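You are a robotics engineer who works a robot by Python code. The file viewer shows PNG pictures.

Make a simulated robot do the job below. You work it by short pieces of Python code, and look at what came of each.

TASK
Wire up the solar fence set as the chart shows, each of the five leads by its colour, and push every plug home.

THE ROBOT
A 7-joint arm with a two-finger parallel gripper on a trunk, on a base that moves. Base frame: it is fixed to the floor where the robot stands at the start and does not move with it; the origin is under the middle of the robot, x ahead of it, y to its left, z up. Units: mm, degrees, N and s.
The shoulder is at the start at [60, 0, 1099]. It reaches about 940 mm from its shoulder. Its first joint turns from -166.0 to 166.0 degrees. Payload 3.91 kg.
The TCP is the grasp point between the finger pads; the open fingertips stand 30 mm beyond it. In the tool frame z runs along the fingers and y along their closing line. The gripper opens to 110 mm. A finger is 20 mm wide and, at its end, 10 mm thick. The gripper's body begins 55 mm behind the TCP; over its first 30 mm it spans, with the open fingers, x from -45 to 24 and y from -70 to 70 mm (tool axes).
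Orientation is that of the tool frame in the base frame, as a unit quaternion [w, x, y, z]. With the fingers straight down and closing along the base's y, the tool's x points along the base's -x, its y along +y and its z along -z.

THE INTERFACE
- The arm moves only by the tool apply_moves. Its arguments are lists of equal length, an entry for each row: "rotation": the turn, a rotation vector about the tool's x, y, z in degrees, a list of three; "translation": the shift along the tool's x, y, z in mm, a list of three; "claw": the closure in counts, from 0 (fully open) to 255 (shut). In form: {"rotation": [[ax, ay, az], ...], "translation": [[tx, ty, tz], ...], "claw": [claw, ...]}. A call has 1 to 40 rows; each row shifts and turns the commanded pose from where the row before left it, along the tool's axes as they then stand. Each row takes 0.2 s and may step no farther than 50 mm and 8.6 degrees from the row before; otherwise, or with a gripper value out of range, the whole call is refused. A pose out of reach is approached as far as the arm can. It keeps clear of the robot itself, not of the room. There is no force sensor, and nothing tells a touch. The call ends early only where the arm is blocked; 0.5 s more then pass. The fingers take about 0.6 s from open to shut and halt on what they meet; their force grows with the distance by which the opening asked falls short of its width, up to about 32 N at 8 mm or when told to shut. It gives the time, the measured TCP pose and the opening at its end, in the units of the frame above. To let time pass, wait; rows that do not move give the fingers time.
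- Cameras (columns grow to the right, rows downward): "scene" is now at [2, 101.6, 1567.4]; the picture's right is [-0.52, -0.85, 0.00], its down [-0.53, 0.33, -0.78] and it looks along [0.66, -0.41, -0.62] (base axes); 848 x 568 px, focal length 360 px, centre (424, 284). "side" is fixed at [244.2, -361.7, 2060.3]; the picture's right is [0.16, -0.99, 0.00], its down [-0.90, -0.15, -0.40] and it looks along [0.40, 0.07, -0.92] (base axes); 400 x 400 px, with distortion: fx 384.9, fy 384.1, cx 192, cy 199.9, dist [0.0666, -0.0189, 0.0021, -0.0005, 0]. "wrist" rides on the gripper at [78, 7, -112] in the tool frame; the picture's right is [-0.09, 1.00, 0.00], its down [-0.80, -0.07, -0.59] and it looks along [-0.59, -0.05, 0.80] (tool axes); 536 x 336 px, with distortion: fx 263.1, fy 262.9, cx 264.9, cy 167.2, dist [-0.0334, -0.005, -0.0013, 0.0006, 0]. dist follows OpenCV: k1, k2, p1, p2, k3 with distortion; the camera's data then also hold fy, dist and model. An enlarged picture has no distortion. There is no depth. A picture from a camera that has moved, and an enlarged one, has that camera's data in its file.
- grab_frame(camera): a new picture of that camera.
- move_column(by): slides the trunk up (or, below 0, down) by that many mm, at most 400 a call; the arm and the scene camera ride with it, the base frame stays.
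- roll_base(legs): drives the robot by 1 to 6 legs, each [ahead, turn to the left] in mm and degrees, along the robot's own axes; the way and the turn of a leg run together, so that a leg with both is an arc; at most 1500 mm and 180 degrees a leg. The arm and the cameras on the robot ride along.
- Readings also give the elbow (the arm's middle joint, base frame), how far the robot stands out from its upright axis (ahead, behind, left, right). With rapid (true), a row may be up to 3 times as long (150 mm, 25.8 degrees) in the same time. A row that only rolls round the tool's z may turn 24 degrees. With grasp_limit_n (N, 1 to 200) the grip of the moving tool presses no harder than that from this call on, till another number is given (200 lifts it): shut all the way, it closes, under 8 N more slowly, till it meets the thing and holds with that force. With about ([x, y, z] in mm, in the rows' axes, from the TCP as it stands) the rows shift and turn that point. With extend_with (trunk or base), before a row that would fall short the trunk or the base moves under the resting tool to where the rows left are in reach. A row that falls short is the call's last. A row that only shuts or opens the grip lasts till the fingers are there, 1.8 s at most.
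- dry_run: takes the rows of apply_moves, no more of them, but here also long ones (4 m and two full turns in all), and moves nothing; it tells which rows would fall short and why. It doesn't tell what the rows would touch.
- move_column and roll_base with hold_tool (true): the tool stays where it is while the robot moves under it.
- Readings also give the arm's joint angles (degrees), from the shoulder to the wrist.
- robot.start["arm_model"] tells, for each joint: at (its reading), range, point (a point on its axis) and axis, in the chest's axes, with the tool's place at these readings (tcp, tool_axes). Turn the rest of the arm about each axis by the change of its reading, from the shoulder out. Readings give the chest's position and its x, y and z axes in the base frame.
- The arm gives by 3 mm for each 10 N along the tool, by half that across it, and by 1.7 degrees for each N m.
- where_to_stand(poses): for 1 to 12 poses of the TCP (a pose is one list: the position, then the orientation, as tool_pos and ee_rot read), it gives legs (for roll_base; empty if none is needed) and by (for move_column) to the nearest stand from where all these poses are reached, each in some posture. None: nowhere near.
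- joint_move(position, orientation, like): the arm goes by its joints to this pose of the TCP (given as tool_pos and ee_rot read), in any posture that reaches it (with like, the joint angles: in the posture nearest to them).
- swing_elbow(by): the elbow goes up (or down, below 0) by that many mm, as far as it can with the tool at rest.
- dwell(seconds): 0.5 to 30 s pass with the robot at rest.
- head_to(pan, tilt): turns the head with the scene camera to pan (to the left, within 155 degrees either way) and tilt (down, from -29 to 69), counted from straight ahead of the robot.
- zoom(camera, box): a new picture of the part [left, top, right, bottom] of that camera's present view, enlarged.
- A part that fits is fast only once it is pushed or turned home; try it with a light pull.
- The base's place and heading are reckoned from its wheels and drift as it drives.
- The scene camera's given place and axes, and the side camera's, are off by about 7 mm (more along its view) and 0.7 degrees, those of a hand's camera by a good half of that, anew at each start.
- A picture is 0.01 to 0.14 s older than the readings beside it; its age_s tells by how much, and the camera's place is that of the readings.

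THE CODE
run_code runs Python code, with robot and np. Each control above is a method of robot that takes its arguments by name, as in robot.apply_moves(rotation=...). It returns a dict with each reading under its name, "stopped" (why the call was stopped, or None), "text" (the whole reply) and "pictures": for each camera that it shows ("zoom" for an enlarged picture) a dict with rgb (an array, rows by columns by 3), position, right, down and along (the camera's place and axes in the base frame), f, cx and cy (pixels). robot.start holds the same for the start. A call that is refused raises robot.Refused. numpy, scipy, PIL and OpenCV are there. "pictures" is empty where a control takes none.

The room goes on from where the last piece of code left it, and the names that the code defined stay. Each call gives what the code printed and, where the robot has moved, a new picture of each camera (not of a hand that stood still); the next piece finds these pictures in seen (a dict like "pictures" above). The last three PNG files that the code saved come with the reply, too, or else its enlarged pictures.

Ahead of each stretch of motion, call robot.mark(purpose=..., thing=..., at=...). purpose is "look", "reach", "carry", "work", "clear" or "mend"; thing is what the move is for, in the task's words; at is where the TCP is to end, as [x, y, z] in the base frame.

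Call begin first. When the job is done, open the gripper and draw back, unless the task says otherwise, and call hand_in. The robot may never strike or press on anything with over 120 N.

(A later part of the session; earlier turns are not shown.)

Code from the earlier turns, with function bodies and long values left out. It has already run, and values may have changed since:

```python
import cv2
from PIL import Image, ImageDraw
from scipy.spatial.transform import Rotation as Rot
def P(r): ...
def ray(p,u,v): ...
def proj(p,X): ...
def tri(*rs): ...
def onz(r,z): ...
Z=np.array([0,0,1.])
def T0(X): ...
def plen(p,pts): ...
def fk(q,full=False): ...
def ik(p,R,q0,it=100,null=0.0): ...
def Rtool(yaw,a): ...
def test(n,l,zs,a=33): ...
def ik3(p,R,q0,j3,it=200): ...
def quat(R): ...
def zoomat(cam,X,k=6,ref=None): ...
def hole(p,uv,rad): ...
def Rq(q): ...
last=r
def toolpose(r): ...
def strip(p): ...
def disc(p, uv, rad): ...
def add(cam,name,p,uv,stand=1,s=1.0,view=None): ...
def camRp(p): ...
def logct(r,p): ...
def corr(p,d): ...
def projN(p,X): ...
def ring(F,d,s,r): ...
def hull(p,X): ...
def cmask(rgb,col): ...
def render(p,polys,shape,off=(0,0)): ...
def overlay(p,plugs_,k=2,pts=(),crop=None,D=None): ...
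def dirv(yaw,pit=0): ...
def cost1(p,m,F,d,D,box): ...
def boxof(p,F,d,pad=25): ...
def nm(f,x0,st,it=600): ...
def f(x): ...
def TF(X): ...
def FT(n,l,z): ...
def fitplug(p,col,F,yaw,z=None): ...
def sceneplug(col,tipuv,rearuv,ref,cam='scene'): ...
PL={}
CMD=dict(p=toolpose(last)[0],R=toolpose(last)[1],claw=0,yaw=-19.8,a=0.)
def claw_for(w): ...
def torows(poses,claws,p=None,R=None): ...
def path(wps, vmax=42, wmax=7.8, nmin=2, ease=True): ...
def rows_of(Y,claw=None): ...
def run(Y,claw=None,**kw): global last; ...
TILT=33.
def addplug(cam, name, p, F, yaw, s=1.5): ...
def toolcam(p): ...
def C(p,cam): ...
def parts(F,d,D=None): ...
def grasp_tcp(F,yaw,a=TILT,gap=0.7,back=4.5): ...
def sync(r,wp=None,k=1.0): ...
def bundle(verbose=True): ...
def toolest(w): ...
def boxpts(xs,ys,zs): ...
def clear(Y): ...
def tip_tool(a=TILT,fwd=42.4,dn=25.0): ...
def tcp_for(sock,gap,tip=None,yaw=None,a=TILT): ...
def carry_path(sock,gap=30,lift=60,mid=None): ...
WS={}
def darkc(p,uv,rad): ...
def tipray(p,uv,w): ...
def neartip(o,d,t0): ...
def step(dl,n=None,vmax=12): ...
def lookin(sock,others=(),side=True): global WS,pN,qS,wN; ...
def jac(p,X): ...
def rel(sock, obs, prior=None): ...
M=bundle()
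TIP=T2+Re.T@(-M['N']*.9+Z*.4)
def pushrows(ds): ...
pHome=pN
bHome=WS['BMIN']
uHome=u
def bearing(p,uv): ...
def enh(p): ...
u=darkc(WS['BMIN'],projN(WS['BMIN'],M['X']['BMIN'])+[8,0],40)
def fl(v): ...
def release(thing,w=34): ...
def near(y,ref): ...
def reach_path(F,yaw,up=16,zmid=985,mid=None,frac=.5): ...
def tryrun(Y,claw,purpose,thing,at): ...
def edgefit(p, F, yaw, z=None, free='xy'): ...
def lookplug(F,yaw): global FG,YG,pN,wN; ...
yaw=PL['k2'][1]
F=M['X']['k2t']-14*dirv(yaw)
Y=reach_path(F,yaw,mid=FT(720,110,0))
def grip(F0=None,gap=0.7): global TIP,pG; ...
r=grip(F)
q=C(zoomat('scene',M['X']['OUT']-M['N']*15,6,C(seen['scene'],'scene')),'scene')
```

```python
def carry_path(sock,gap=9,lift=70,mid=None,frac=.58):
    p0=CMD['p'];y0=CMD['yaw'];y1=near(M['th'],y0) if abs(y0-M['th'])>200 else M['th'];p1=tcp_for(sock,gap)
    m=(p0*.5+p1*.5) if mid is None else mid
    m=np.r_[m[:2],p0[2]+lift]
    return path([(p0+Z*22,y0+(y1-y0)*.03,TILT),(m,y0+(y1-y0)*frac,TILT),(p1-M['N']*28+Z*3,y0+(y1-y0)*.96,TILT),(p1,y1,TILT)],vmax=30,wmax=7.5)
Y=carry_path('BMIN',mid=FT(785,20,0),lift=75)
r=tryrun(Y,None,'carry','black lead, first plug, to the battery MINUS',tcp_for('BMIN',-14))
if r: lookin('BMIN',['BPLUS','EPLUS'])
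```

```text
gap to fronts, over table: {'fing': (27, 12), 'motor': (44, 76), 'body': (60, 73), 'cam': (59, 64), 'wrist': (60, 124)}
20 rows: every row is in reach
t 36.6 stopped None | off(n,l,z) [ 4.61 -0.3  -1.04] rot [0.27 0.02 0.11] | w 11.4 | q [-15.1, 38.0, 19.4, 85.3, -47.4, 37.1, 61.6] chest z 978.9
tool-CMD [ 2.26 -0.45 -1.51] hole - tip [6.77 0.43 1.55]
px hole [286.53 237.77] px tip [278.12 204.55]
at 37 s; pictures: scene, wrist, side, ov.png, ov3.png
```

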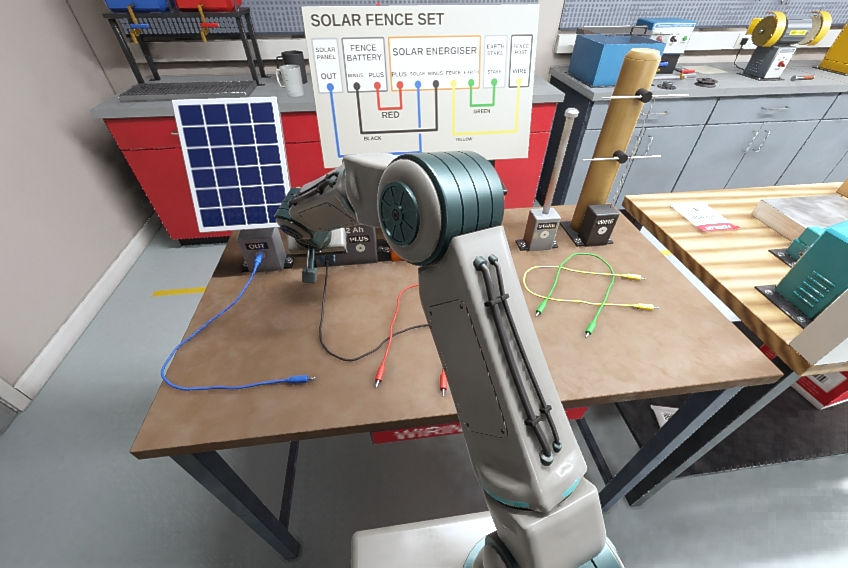

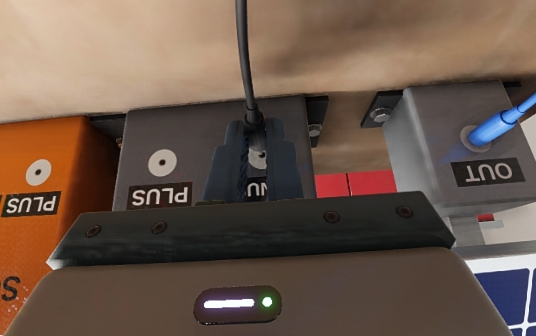

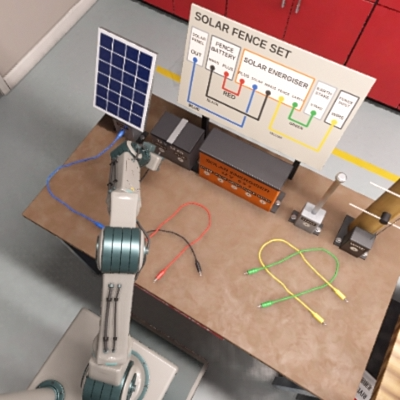

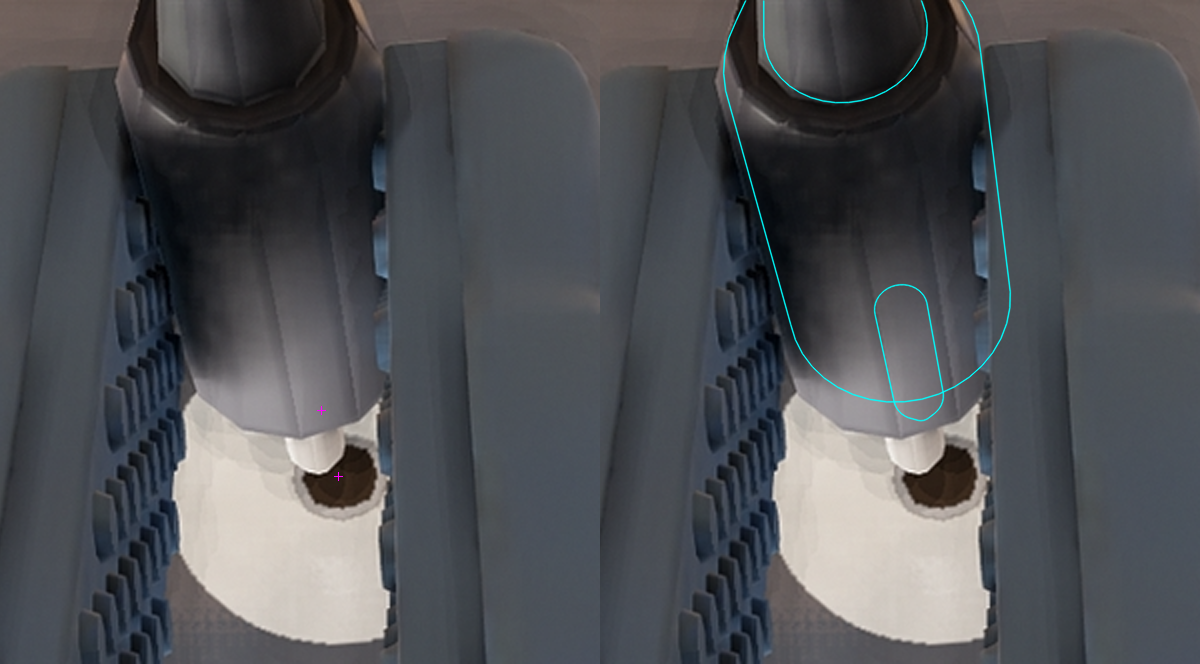

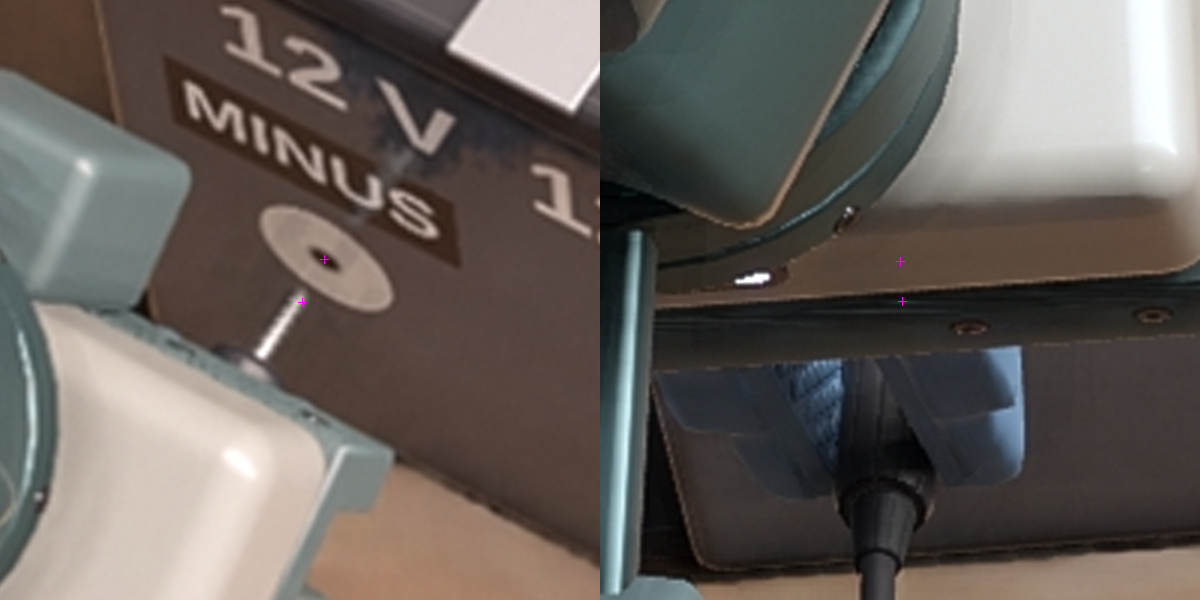

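```python
def axis_tool(a=TILT): return np.array([-np.cos(np.radians(a)),0,np.sin(np.radians(a))])
def inhand(tip_uv,rear_shift=(0,0)):
    # tip_uv: pixel of the pin's end in pN; rear_shift: pixel shift of the barrel's rear ring from the nominal lie
    te,Re=toolest(wN);q=C(pN,'wrist');rear0=tip_tool()-44*axis_tool()
    o,d=tipray(pN,projN(q,te+Re@rear0)+np.array(rear_shift),wN);rear=neartip(o,d,rear0)
    o,d=tipray(pN,tip_uv,wN);b=(o-rear)@d;t=-b+np.sqrt(b*b-((o-rear)@(o-rear)-44**2));tip=o+d*t
    ax=(tip-rear)/44;aw=Re@ax
    print('tip',tip,'plug pitch',round(np.degrees(np.arcsin(aw[2])),1),'yaw',round(np.degrees(np.arctan2(aw@M['L'],aw@M['N'])),1))
    return tip,ax
def addholes(sock,uv):
    if uv is not None: add('wrist',sock,pN['raw'],uv,s=1.2)
    for k,q in WS.items():
        u0=projN(q,M['X'][k]);u=darkc(q,u0,42);print(k,u-u0)
        if np.linalg.norm(u-u0)<25: add('wrist',k,q['raw'],u,s=1.0)
addholes('BMIN',((339+236)/2,477/2))
M=bundle()
TIP,AXT=inhand((275.5,231),(-1,0))
te,Re=toolest(wN);print('hole - tip',TF(M['X']['BMIN']-te-Re@TIP))
x=rel('BMIN',[(pN,(287.5-275.5,238.5-231),1.5),(qS,((324-304)/4,(259-291)/4),.7)])
q=C(pN,'wrist');Image.fromarray(overlay(q,[(te+Re@(TIP-14*AXT),Re@AXT)],2)).save('ov.png')
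```

```text
BPLUS [0.59 0.65]
EPLUS [1.   1.45]
cost 26.3 221
wrist [ 2.98  0.07 -5.06 -0.17  0.62  0.07] | scene [ 0.64  7.21  7.06 -0.36 -0.09 -0.36] | th -20.45 | n 899.31 | z 911.68 | l [ 354.91  198.44  122.54   19.7   -32.22  -84.08 -136.03 -187.98 -338.79 -493.6 ] | zp 866.18 | fw 9.66 | fz 29.42
sigma wrist [0.31 0.5  0.5  0.12 0.09 0.06] th n z [0.12 0.73 0.65] l 1.954327402807849 zp 0.5863461692029224
tip [-23.71  -0.55  41.07] plug pitch 4.5 yaw -0.6
hole - tip [ 6.94  1.01 -1.88]
hole - tip [ 6.79  1.07 -1.78] res [-0.02 -0.01 -0.04 -0.04]
at 37 s; pictures: ov.png
```

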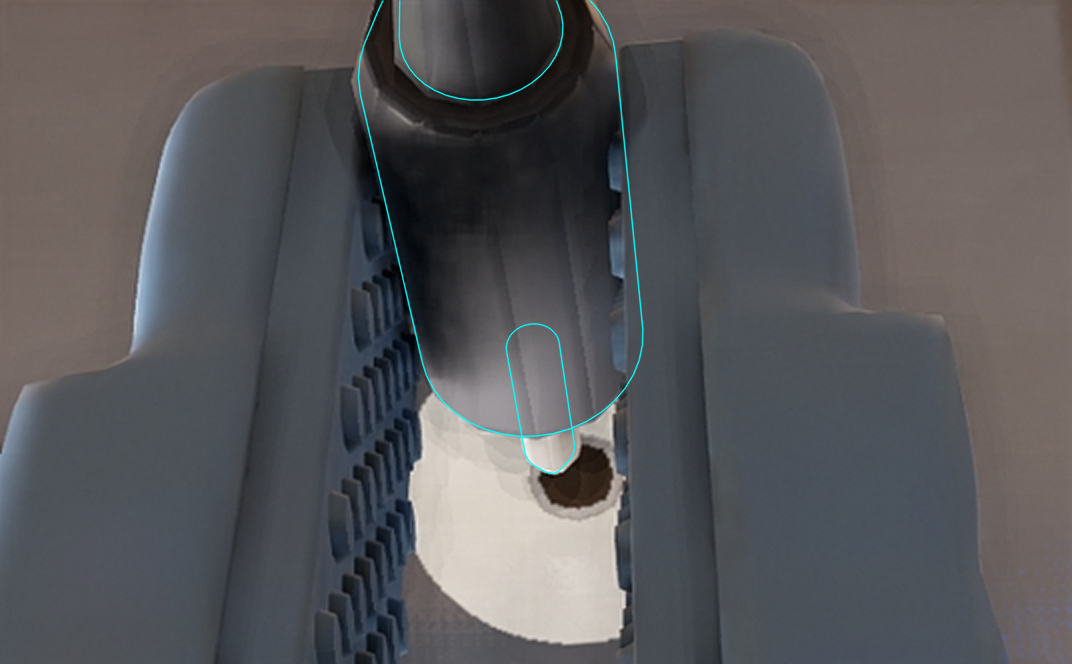

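```python
def align(d,gap,dpitch=0.,dyaw=0.,n=3):
    # d: hole - tip (n,l,z); turn about the tip
    R0=CMD['R'];tip0=CMD['p']+R0@TIP;Y=[]
    for s,t in zip(np.linspace(0,1,n+1)[1:],np.minimum(np.linspace(0,1.3,n+1)[1:],1)):
        y,a=CMD['yaw']+dyaw*t,CMD['a']+dpitch*t
        Y.append(np.r_[tip0+FT((d[0]-gap)*s,d[1]*t,d[2]*t)-Rtool(y,a)@TIP,y,a])
    return np.array(Y)
AXT0=axis_tool()
def lookin(sock,others=(),side=True):
    global wN,pN,WS,qS
    wN=P(robot.grab_frame(camera='wrist'));wc=C(wN,'wrist');te,Re=toolest(wN);tipw=te+Re@TIP;dW=Re@AXT
    print('tool-CMD',TF(te-CMD['p']),'hole - tip',TF(M['X'][sock]-tipw))
    pN=C(zoomat('wrist',te+Re@(tip_tool()-12*AXT0),6,wc),'wrist')
    a=overlay(pN,[],2,pts=[M['X'][sock],tipw]);b=overlay(pN,[(tipw-14*dW,dW)],2)
    im=np.hstack([a[:,236:836],b[:,236:836]]);print('px hole',projN(pN,M['X'][sock])*2-[236,0],'px tip',projN(pN,tipw)*2-[236,0])
    Image.fromarray(im).save('ov.png');WS={}
    for k in others: WS[k]=C(zoomat('wrist',M['X'][k],6,wc),'wrist')
    if side:
        qS=C(zoomat('side',tipw,6,C(robot.grab_frame(camera='side'),'side')),'side');i1=overlay(qS,[],4,pts=[M['X'][sock],tipw],crop=(tipw,200))
        Image.fromarray(i1).save('ov3.png')
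def px(u,v): return np.array([(u+236+.5)/2-.5,(v+.5)/2-.5])
CMD['p']=te.copy()
Y=align([6.9,1.05,-1.85],2.5,-4.0,0.4);clear(Y+np.r_[FT(16.5,0,0),0,0])
r=run(Y);lookin('BMIN',['BPLUS','EPLUS'])
```

```text
gap to fronts, over table: {'fing': (3, 45), 'motor': (14, 110), 'body': (31, 107), 'cam': (118, 101), 'wrist': (46, 160)}
t 38.1 stopped None | off(n,l,z) [1.6  0.48 0.82] rot [-0.01  0.42 -0.31] | w 11.4 | q [-12.9, 40.2, 22.7, 80.6, -42.9, 42.4, 55.3] chest z 978.8
tool-CMD [-0.54 -0.4   1.14] hole - tip [ 3.14  0.5  -1.07]
px hole [326.28 476.09] px tip [314.78 468.76]
at 38 s; pictures: scene, wrist, side, ov.png, ov3.png
```

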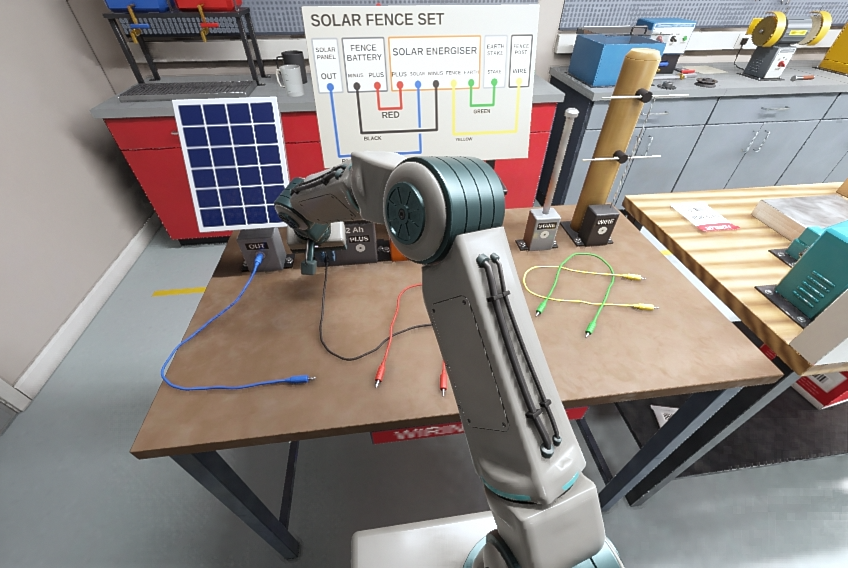

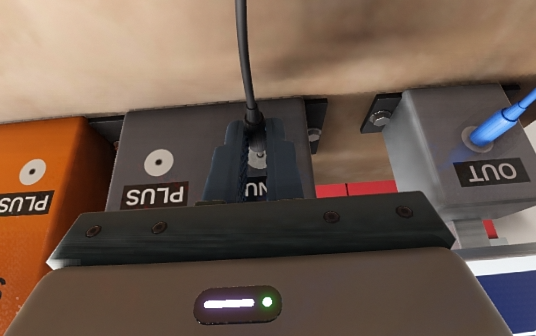

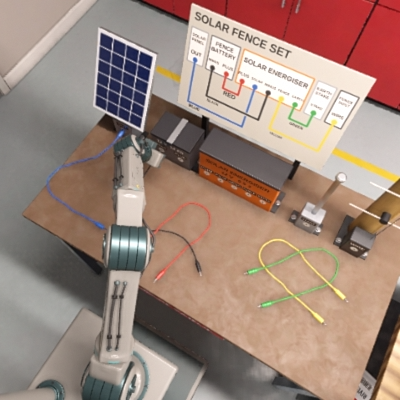

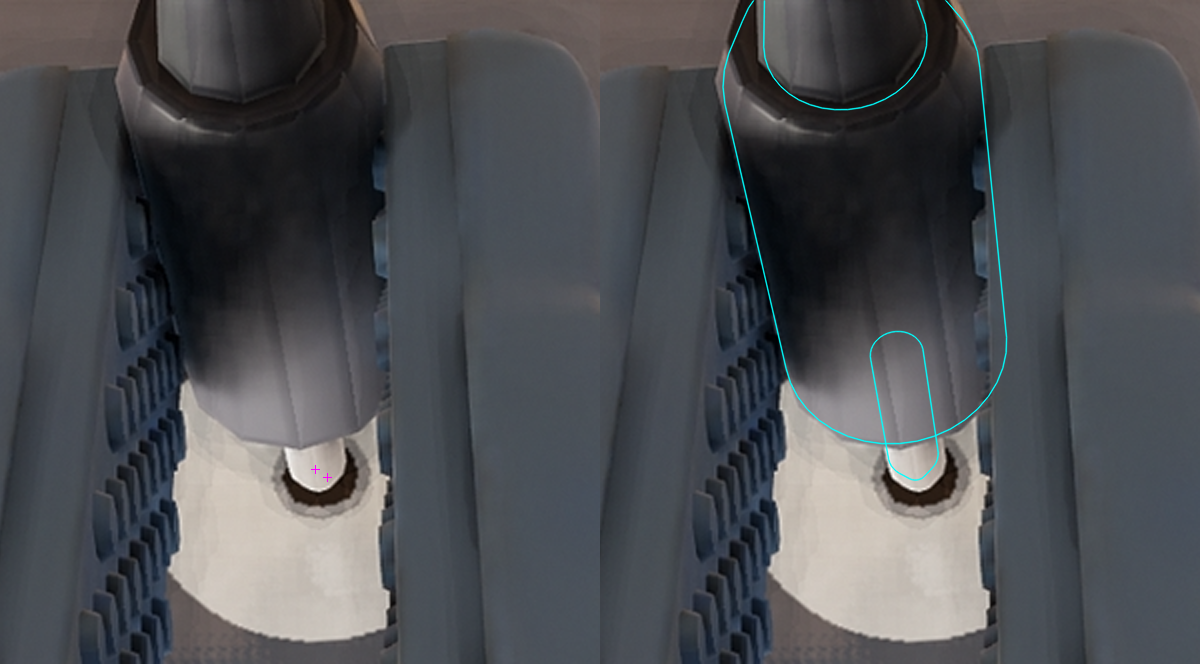

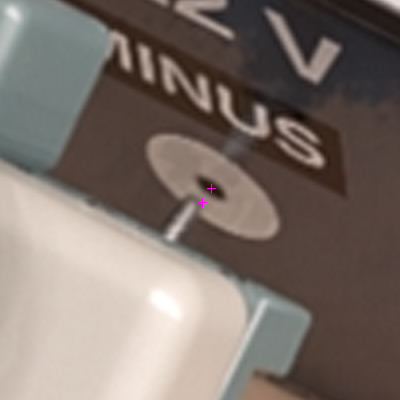

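```python
def inhand(tip_uv,rear_shift=(0,0)):
    te,Re=toolest(pN);q=C(pN,'wrist');rear0=tip_tool()-44*AXT0
    o,d=tipray(pN,projN(q,te+Re@rear0)+np.array(rear_shift),pN);rear=neartip(o,d,rear0)
    o,d=tipray(pN,tip_uv,pN);b=(o-rear)@d;t=-b+np.sqrt(b*b-((o-rear)@(o-rear)-44**2));tip=o+d*t
    ax=(tip-rear)/44;aw=Re@ax
    print('tip',tip,'plug pitch',round(np.degrees(np.arcsin(aw[2])),1),'yaw',round(np.degrees(np.arctan2(aw@M['L'],aw@M['N'])),1))
    return tip,ax
def lookin(sock,others=(),side=True):
    global wN,pN,WS,qS
    w=P(robot.grab_frame(camera='wrist'));wc=C(w,'wrist');te,Re=toolest(w)
    pN=C(zoomat('wrist',te+Re@(tip_tool()-12*AXT0),6,wc),'wrist');wN=pN
    te,Re=toolest(pN);tipw=te+Re@TIP;dW=Re@AXT
    print('tool-CMD',TF(te-CMD['p']),'hole - tip',TF(M['X'][sock]-tipw))
    a=overlay(pN,[],2,pts=[M['X'][sock],tipw]);b=overlay(pN,[(tipw-14*dW,dW)],2)
    im=np.hstack([a[:,236:836],b[:,236:836]]);print('px hole',(projN(pN,M['X'][sock])+.5)*2-[236.5,.5],'px tip',(projN(pN,tipw)+.5)*2-[236.5,.5])
    Image.fromarray(im).save('ov.png');WS={}
    for k in others: WS[k]=C(zoomat('wrist',M['X'][k],6,wc),'wrist')
    if side:
        qS=C(zoomat('side',tipw,6,C(robot.grab_frame(camera='side'),'side')),'side');i1=overlay(qS,[],4,pts=[M['X'][sock],tipw],crop=(tipw,200))
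        Image.fromarray(i1).save('ov3.png')
print(wN['position'],pN['raw']['position'],WS['BPLUS']['raw']['position'])
lookin('BMIN',['BPLUS','EPLUS'])
TIP,AXT=inhand(px(318,481),(-1,0))
x=rel('BMIN',[(pN,px(321,476)-px(318,481),1.5),(qS,(17/4,-13/4),.7)])
```

```text
[759.5 -64.3 997.2] [759.4 -64.5 997.2] [759.4 -64.4 997.2]
tool-CMD [-0.59 -0.54  1.17] hole - tip [ 3.18  0.64 -1.12]
px hole [325.66 476.71] px tip [311.81 469.94]
tip [-24.08  -0.2   40.38] plug pitch 1.4 yaw 0.1
hole - tip [ 4.22 -0.03 -2.51] res [0.05 0.03 0.08 0.1 ]
at 38 s; pictures: ov.png, ov3.png
```

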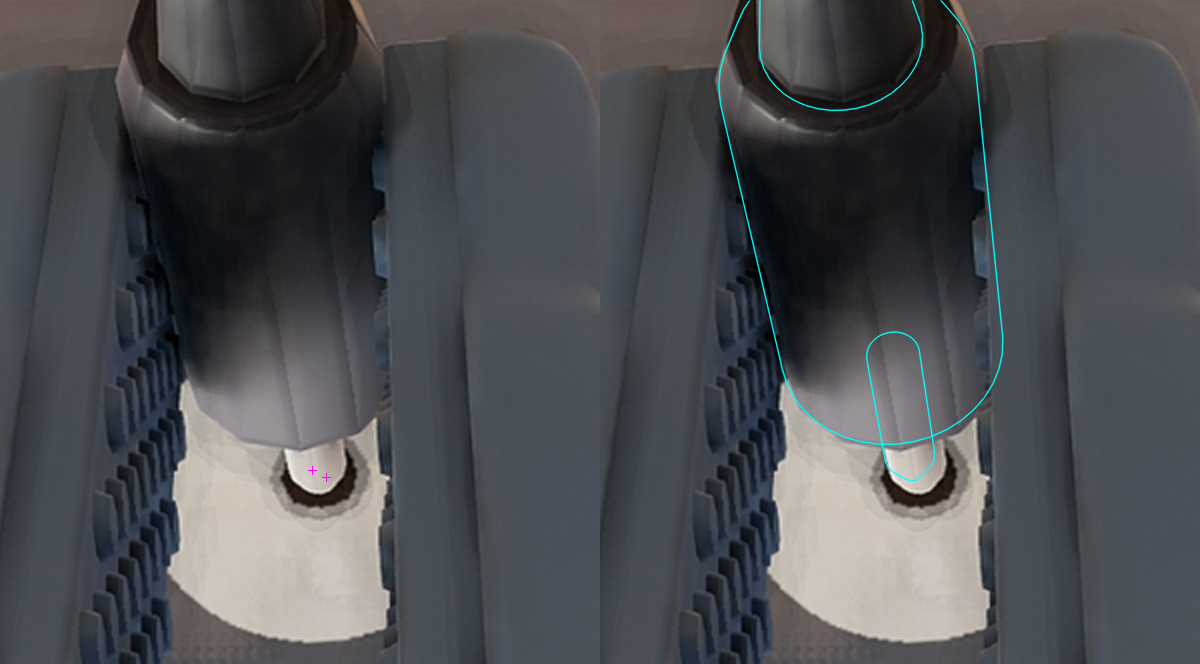

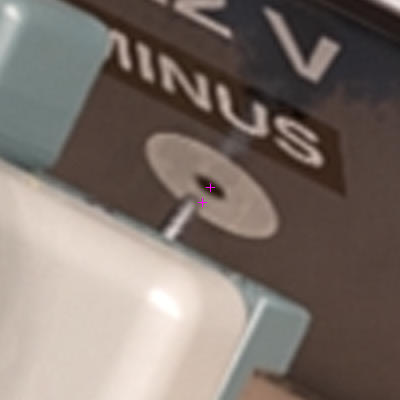

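```python
robot.mark(purpose='work',thing='push the black plug home in the battery MINUS',at=fl(CMD['p']+FT(20,0,-2.4)))
r=run(pushrows([(0.5,0,-2.0),(2,0,-2.4),(5,0,-2.4),(8,0,-2.4)]))
lookin('BMIN',['BPLUS'])
```

```text
t 39.7 stopped None | off(n,l,z) [1.71 0.2  2.02] rot [ 0.1   0.4  -0.28] | w 11.4 | q [-12.7, 41.4, 22.8, 78.8, -42.5, 42.9, 54.2] chest z 978.8
tool-CMD [ 0.18 -0.94  0.69] hole - tip [-5.48  0.7   1.14]
px hole [323.1  454.49] px tip [318. 481.]
at 40 s; pictures: scene, wrist, side, ov.png, ov3.png
```

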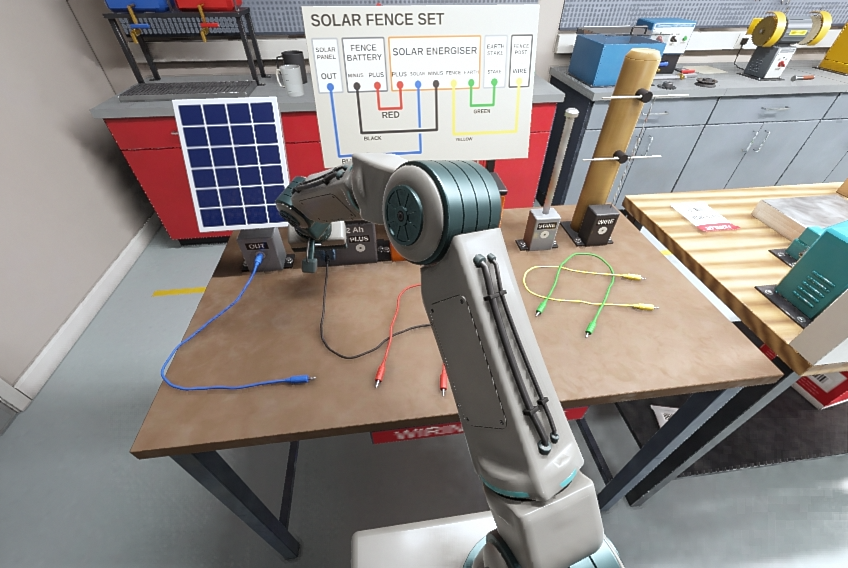

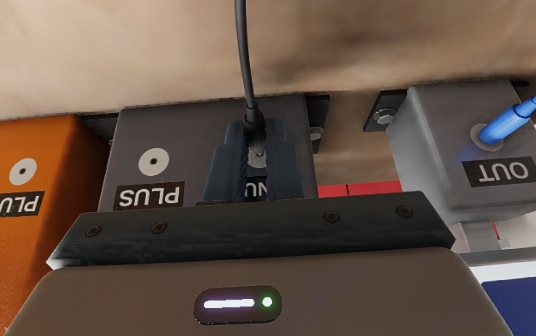

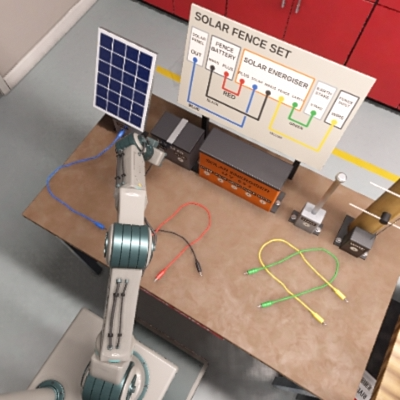

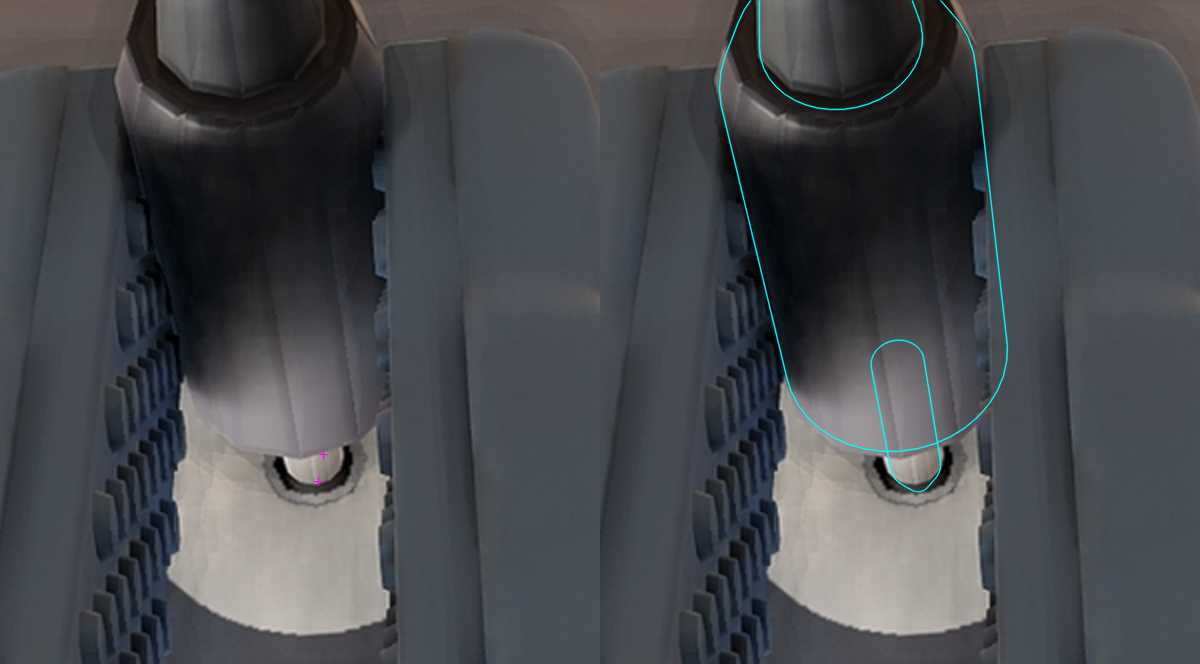

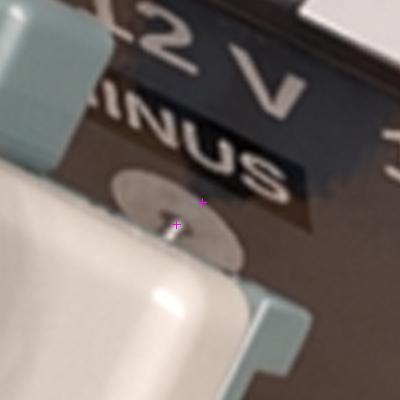

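```python
def enh(p): 
    a=p['rgb'][150:310,200:350].astype(float);a=np.clip(a/np.percentile(a,90),0,1)**.7*255
    return cv2.resize(a.astype(np.uint8),None,fx=4,fy=4,interpolation=cv2.INTER_CUBIC)
def home(sock,togo,thing,pre=(),over=3.6,pull=True):
    global pHome
    D=togo+over;l,z=pre[-1][1:] if pre else (0,0);s0=pre[-1][0] if pre else 0
    n=max(2,int(np.ceil((D-1.5-s0)/3.6)));ds=list(pre)+[(s,l,z) for s in np.linspace(s0,D-1.5,n+1)[1:]]+[(D,l,z)]
    robot.mark(purpose='work',thing='push home: '+thing,at=fl(CMD['p']+FT(togo,l,z)))
    r=run(pushrows(ds));lookin(sock,side=False);pHome=pN
    lag=((toolest(pN)[0]+toolpose(r)[0])/2-CMD['p'])@M['N'];print('lag',round(lag,1))
    return lag
def pulltest(sock,thing,back=5.2):
    robot.mark(purpose='work',thing='light pull: '+thing,at=fl(CMD['p']-M['N']*back))
    r=run(pushrows([(-back*.6,0,0),(-back,0,0),(-back,0,0)]));lookin(sock,side=False)
    print('lag',round(((toolest(pN)[0]+toolpose(r)[0])/2-CMD['p'])@M['N'],1))
    Image.fromarray(np.hstack([enh(pHome),enh(pN)])).save('ov2.png')
lag=home('BMIN',9.7,'black plug in the battery MINUS')
```

```text
t 41.5 stopped None | off(n,l,z) [-0.86 -0.82  0.82] rot [ 0.16  0.76 -0.27] | w 11.5 | q [-12.5, 43.2, 23.3, 75.5, -41.7, 44.6, 52.2] chest z 978.8
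tool-CMD [-2.89 -0.01  2.76] hole - tip [-15.59  -0.41  -0.72]
px hole [288.59 340.85] px tip [318. 481.]
lag -1.9
at 42 s; pictures: scene, wrist, side, ov.png
```

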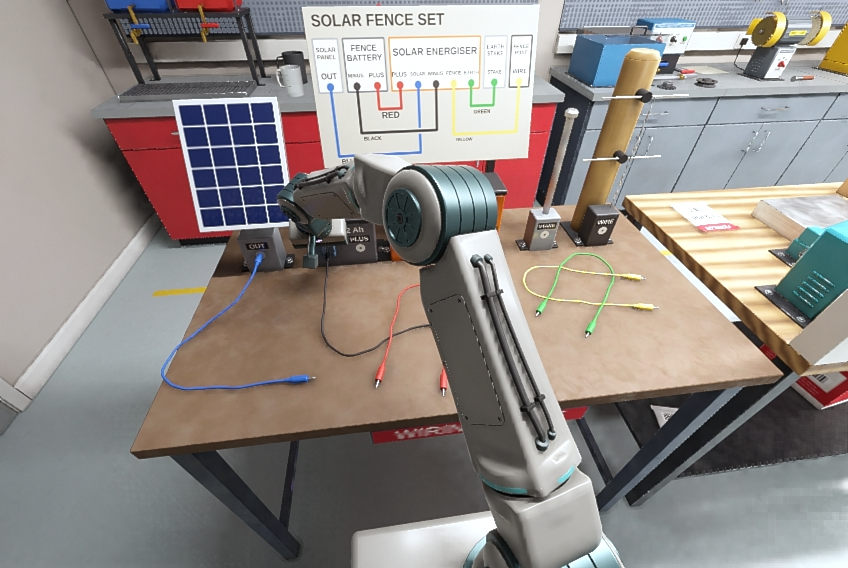

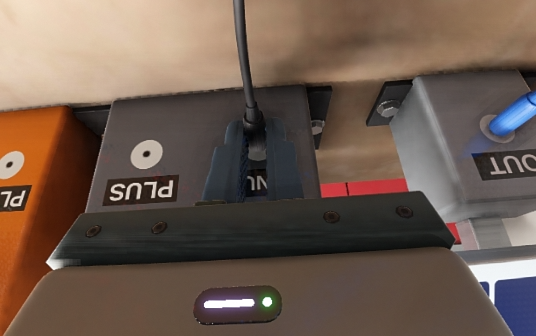

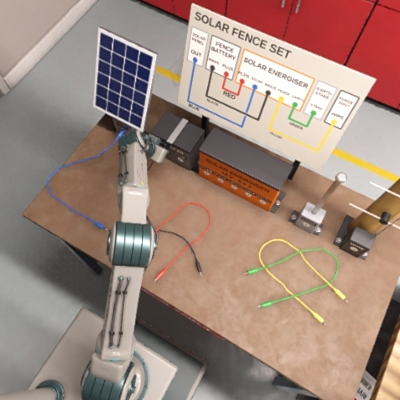

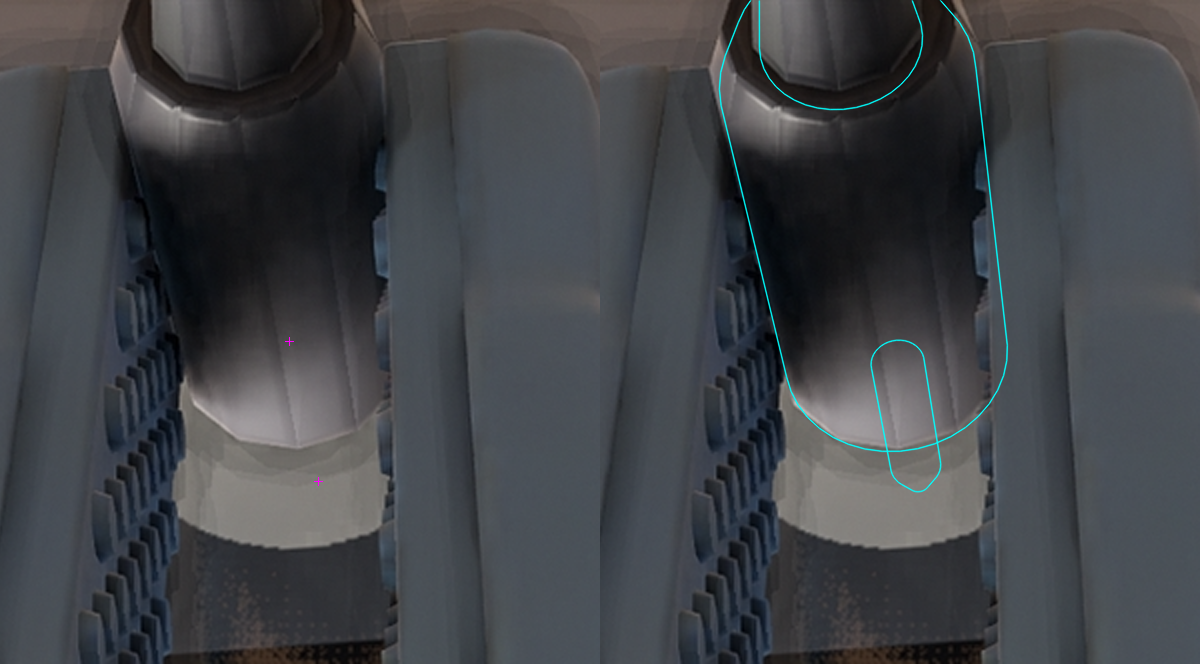

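```python
p1=pN
r=run(pushrows([(1.5,0,0),(2.5,0,0)]));lookin('BMIN',side=False);pHome=pN
print('lag',round(((toolest(pN)[0]+toolpose(r)[0])/2-CMD['p'])@M['N'],1))
Image.fromarray(np.hstack([enh(p1),enh(pN)])).save('ov2.png')
```

```text
t 42.8 stopped None | off(n,l,z) [-2.96 -0.45 -0.18] rot [ 0.24  0.74 -0.14] | w 11.5 | q [-12.5, 43.4, 23.2, 75.0, -41.7, 44.7, 52.1] chest z 978.8
tool-CMD [-2.67 -0.6   1.4 ] hole - tip [-18.29   0.29   0.65]
px hole [297.12 336.75] px tip [318. 481.]
lag -2.8
at 43 s; pictures: scene, wrist, side, ov.png, ov2.png
```

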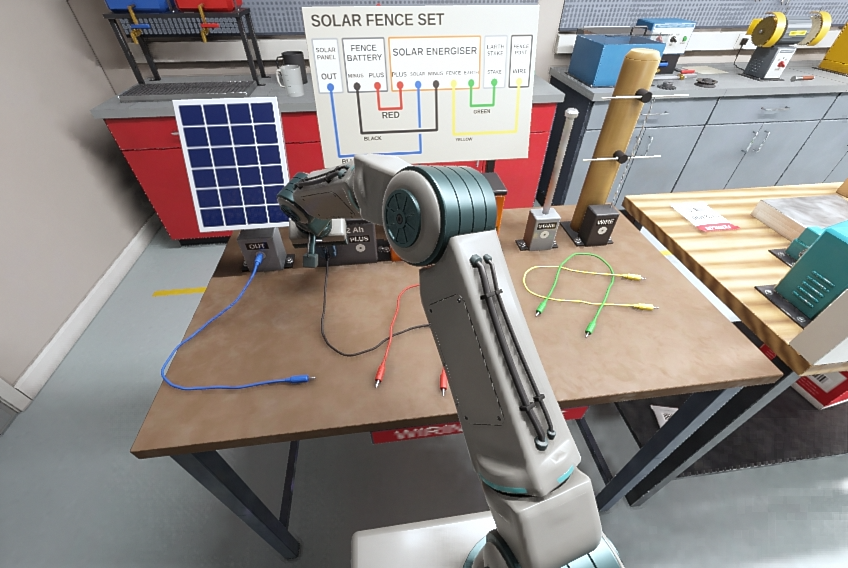

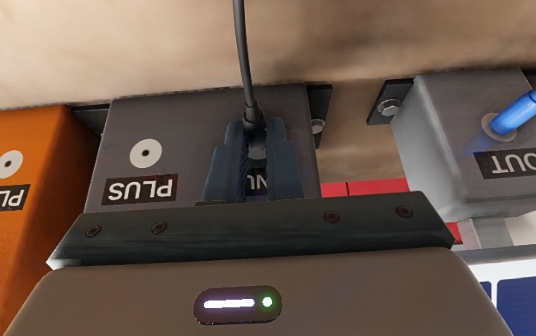

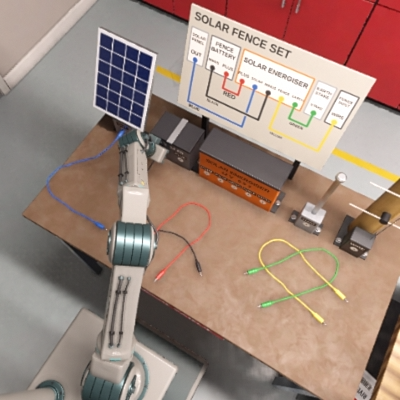

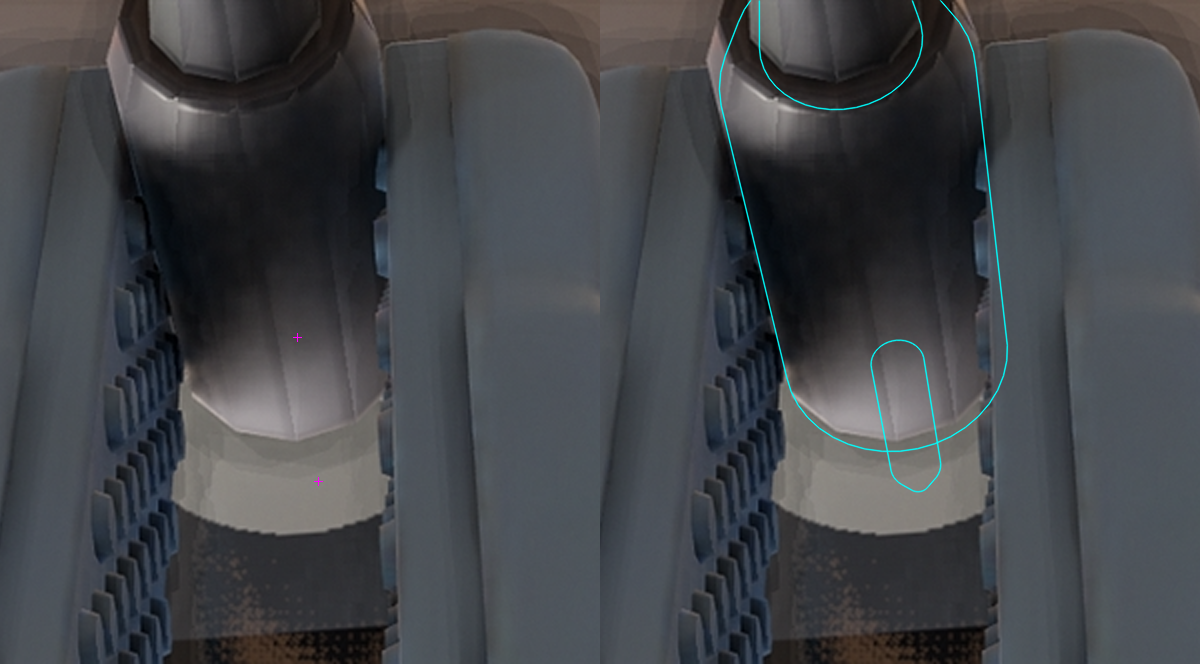

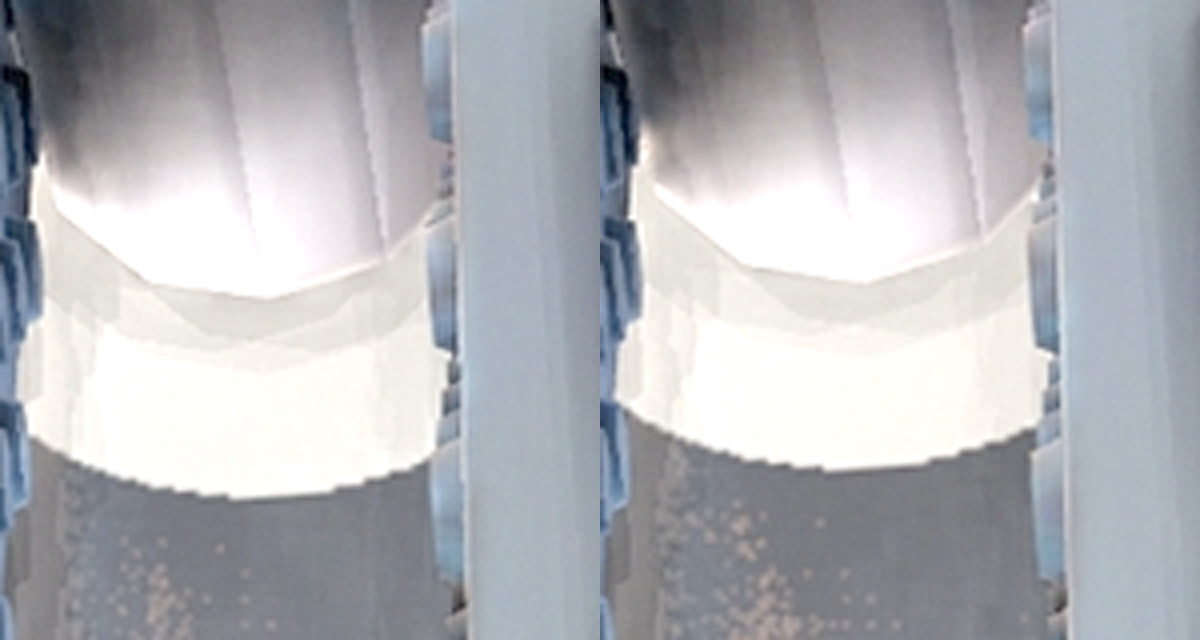

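```python
pulltest('BMIN','black plug in the battery MINUS',5.0)
```

```text
t 43.9 stopped None | off(n,l,z) [ 1.79 -0.65 -0.38] rot [ 0.19  0.27 -0.24] | w 11.5 | q [-12.6, 42.9, 22.9, 75.9, -42.1, 43.7, 52.7] chest z 978.7
tool-CMD [1.08 0.01 1.31] hole - tip [-17.25  -0.39   0.4 ]
px hole [286.66 345.57] px tip [318. 481.]
lag 1.4
at 44 s; pictures: scene, wrist, side, ov.png, ov2.png
```

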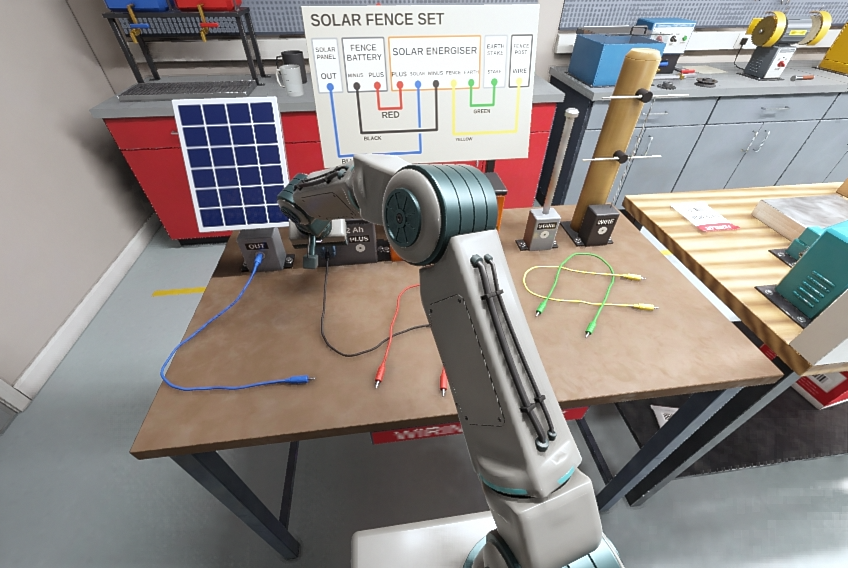

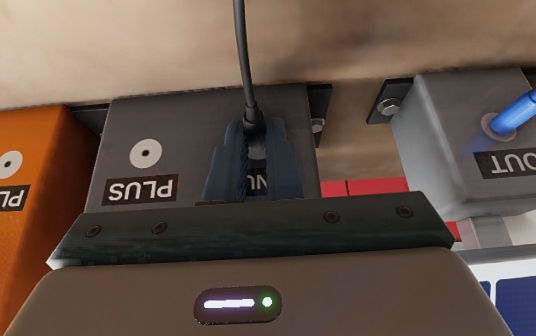

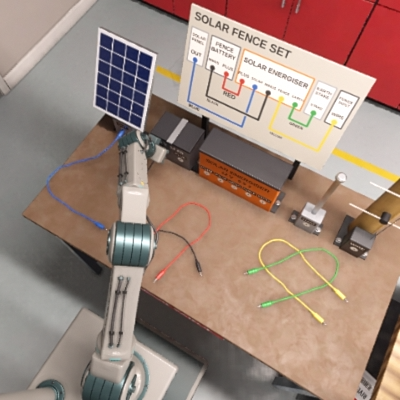

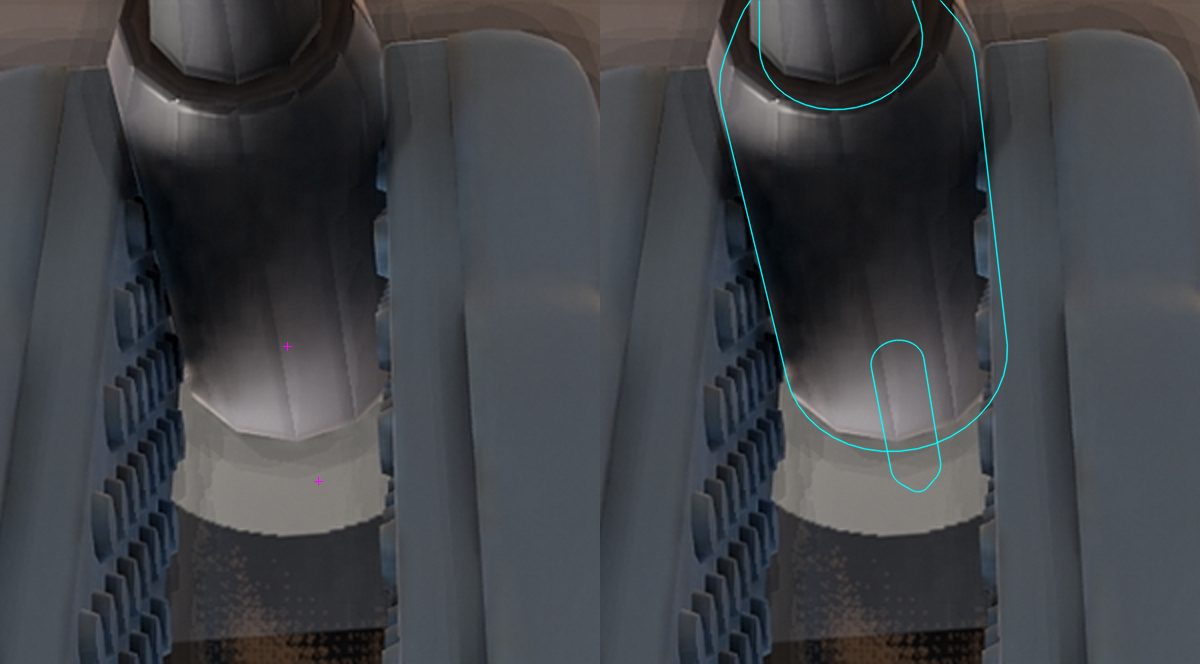

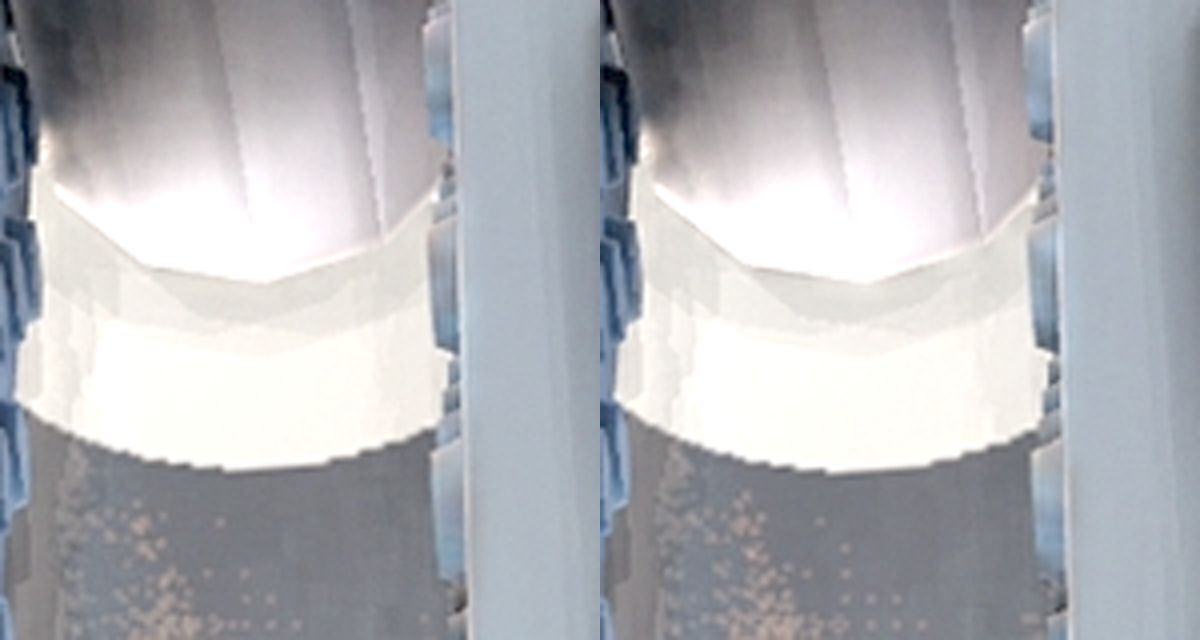

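```python
def findplug(cam,F,yaw,k=6):
    ref=C(robot.grab_frame(camera=cam),cam);p=C(zoomat(cam,F-dirv(yaw)*14,k,ref),cam);F2,y2=edgefit(p,F,yaw);F2,y2=edgefit(p,F2,y2)
    print(cam,TF(F2),'yaw',round(y2-M['th'],1));return F2,y2,overlay(p,[(F2,dirv(y2))],3,crop=(F2-dirv(y2)*14,220))
def guess(cam,p,tip,rear):
    pc=C(p,cam);A=onz(ray(pc,*tip),M['zp']);B=onz(ray(pc,*rear),M['zp']);d=A-B;yaw=np.degrees(np.arctan2(d[1],d[0]));return (A+B)/2+dirv(yaw)*8,yaw
v=P(robot.zoom(camera='side',box=[125,180,245,300]));Image.fromarray(cv2.resize(v['rgb'],None,fx=2,fy=2,interpolation=cv2.INTER_CUBIC)).save('ov.png')
yaw=PL['k1'][1];F=M['X']['k1t']-14*dirv(yaw)
F,yaw,im=findplug('side',F,yaw);Image.fromarray(im).save('ov2.png')
q=C(zoomat('wrist',M['X']['OUT']-M['N']*10,5,C(seen['wrist'],'wrist')),'wrist');Image.fromarray(overlay(q,[],2)).save('ov3.png')
```

```text
side [ 610.64 -121.91  866.18] yaw -132.2
at 44 s; pictures: ov.png, ov2.png, ov3.png
```

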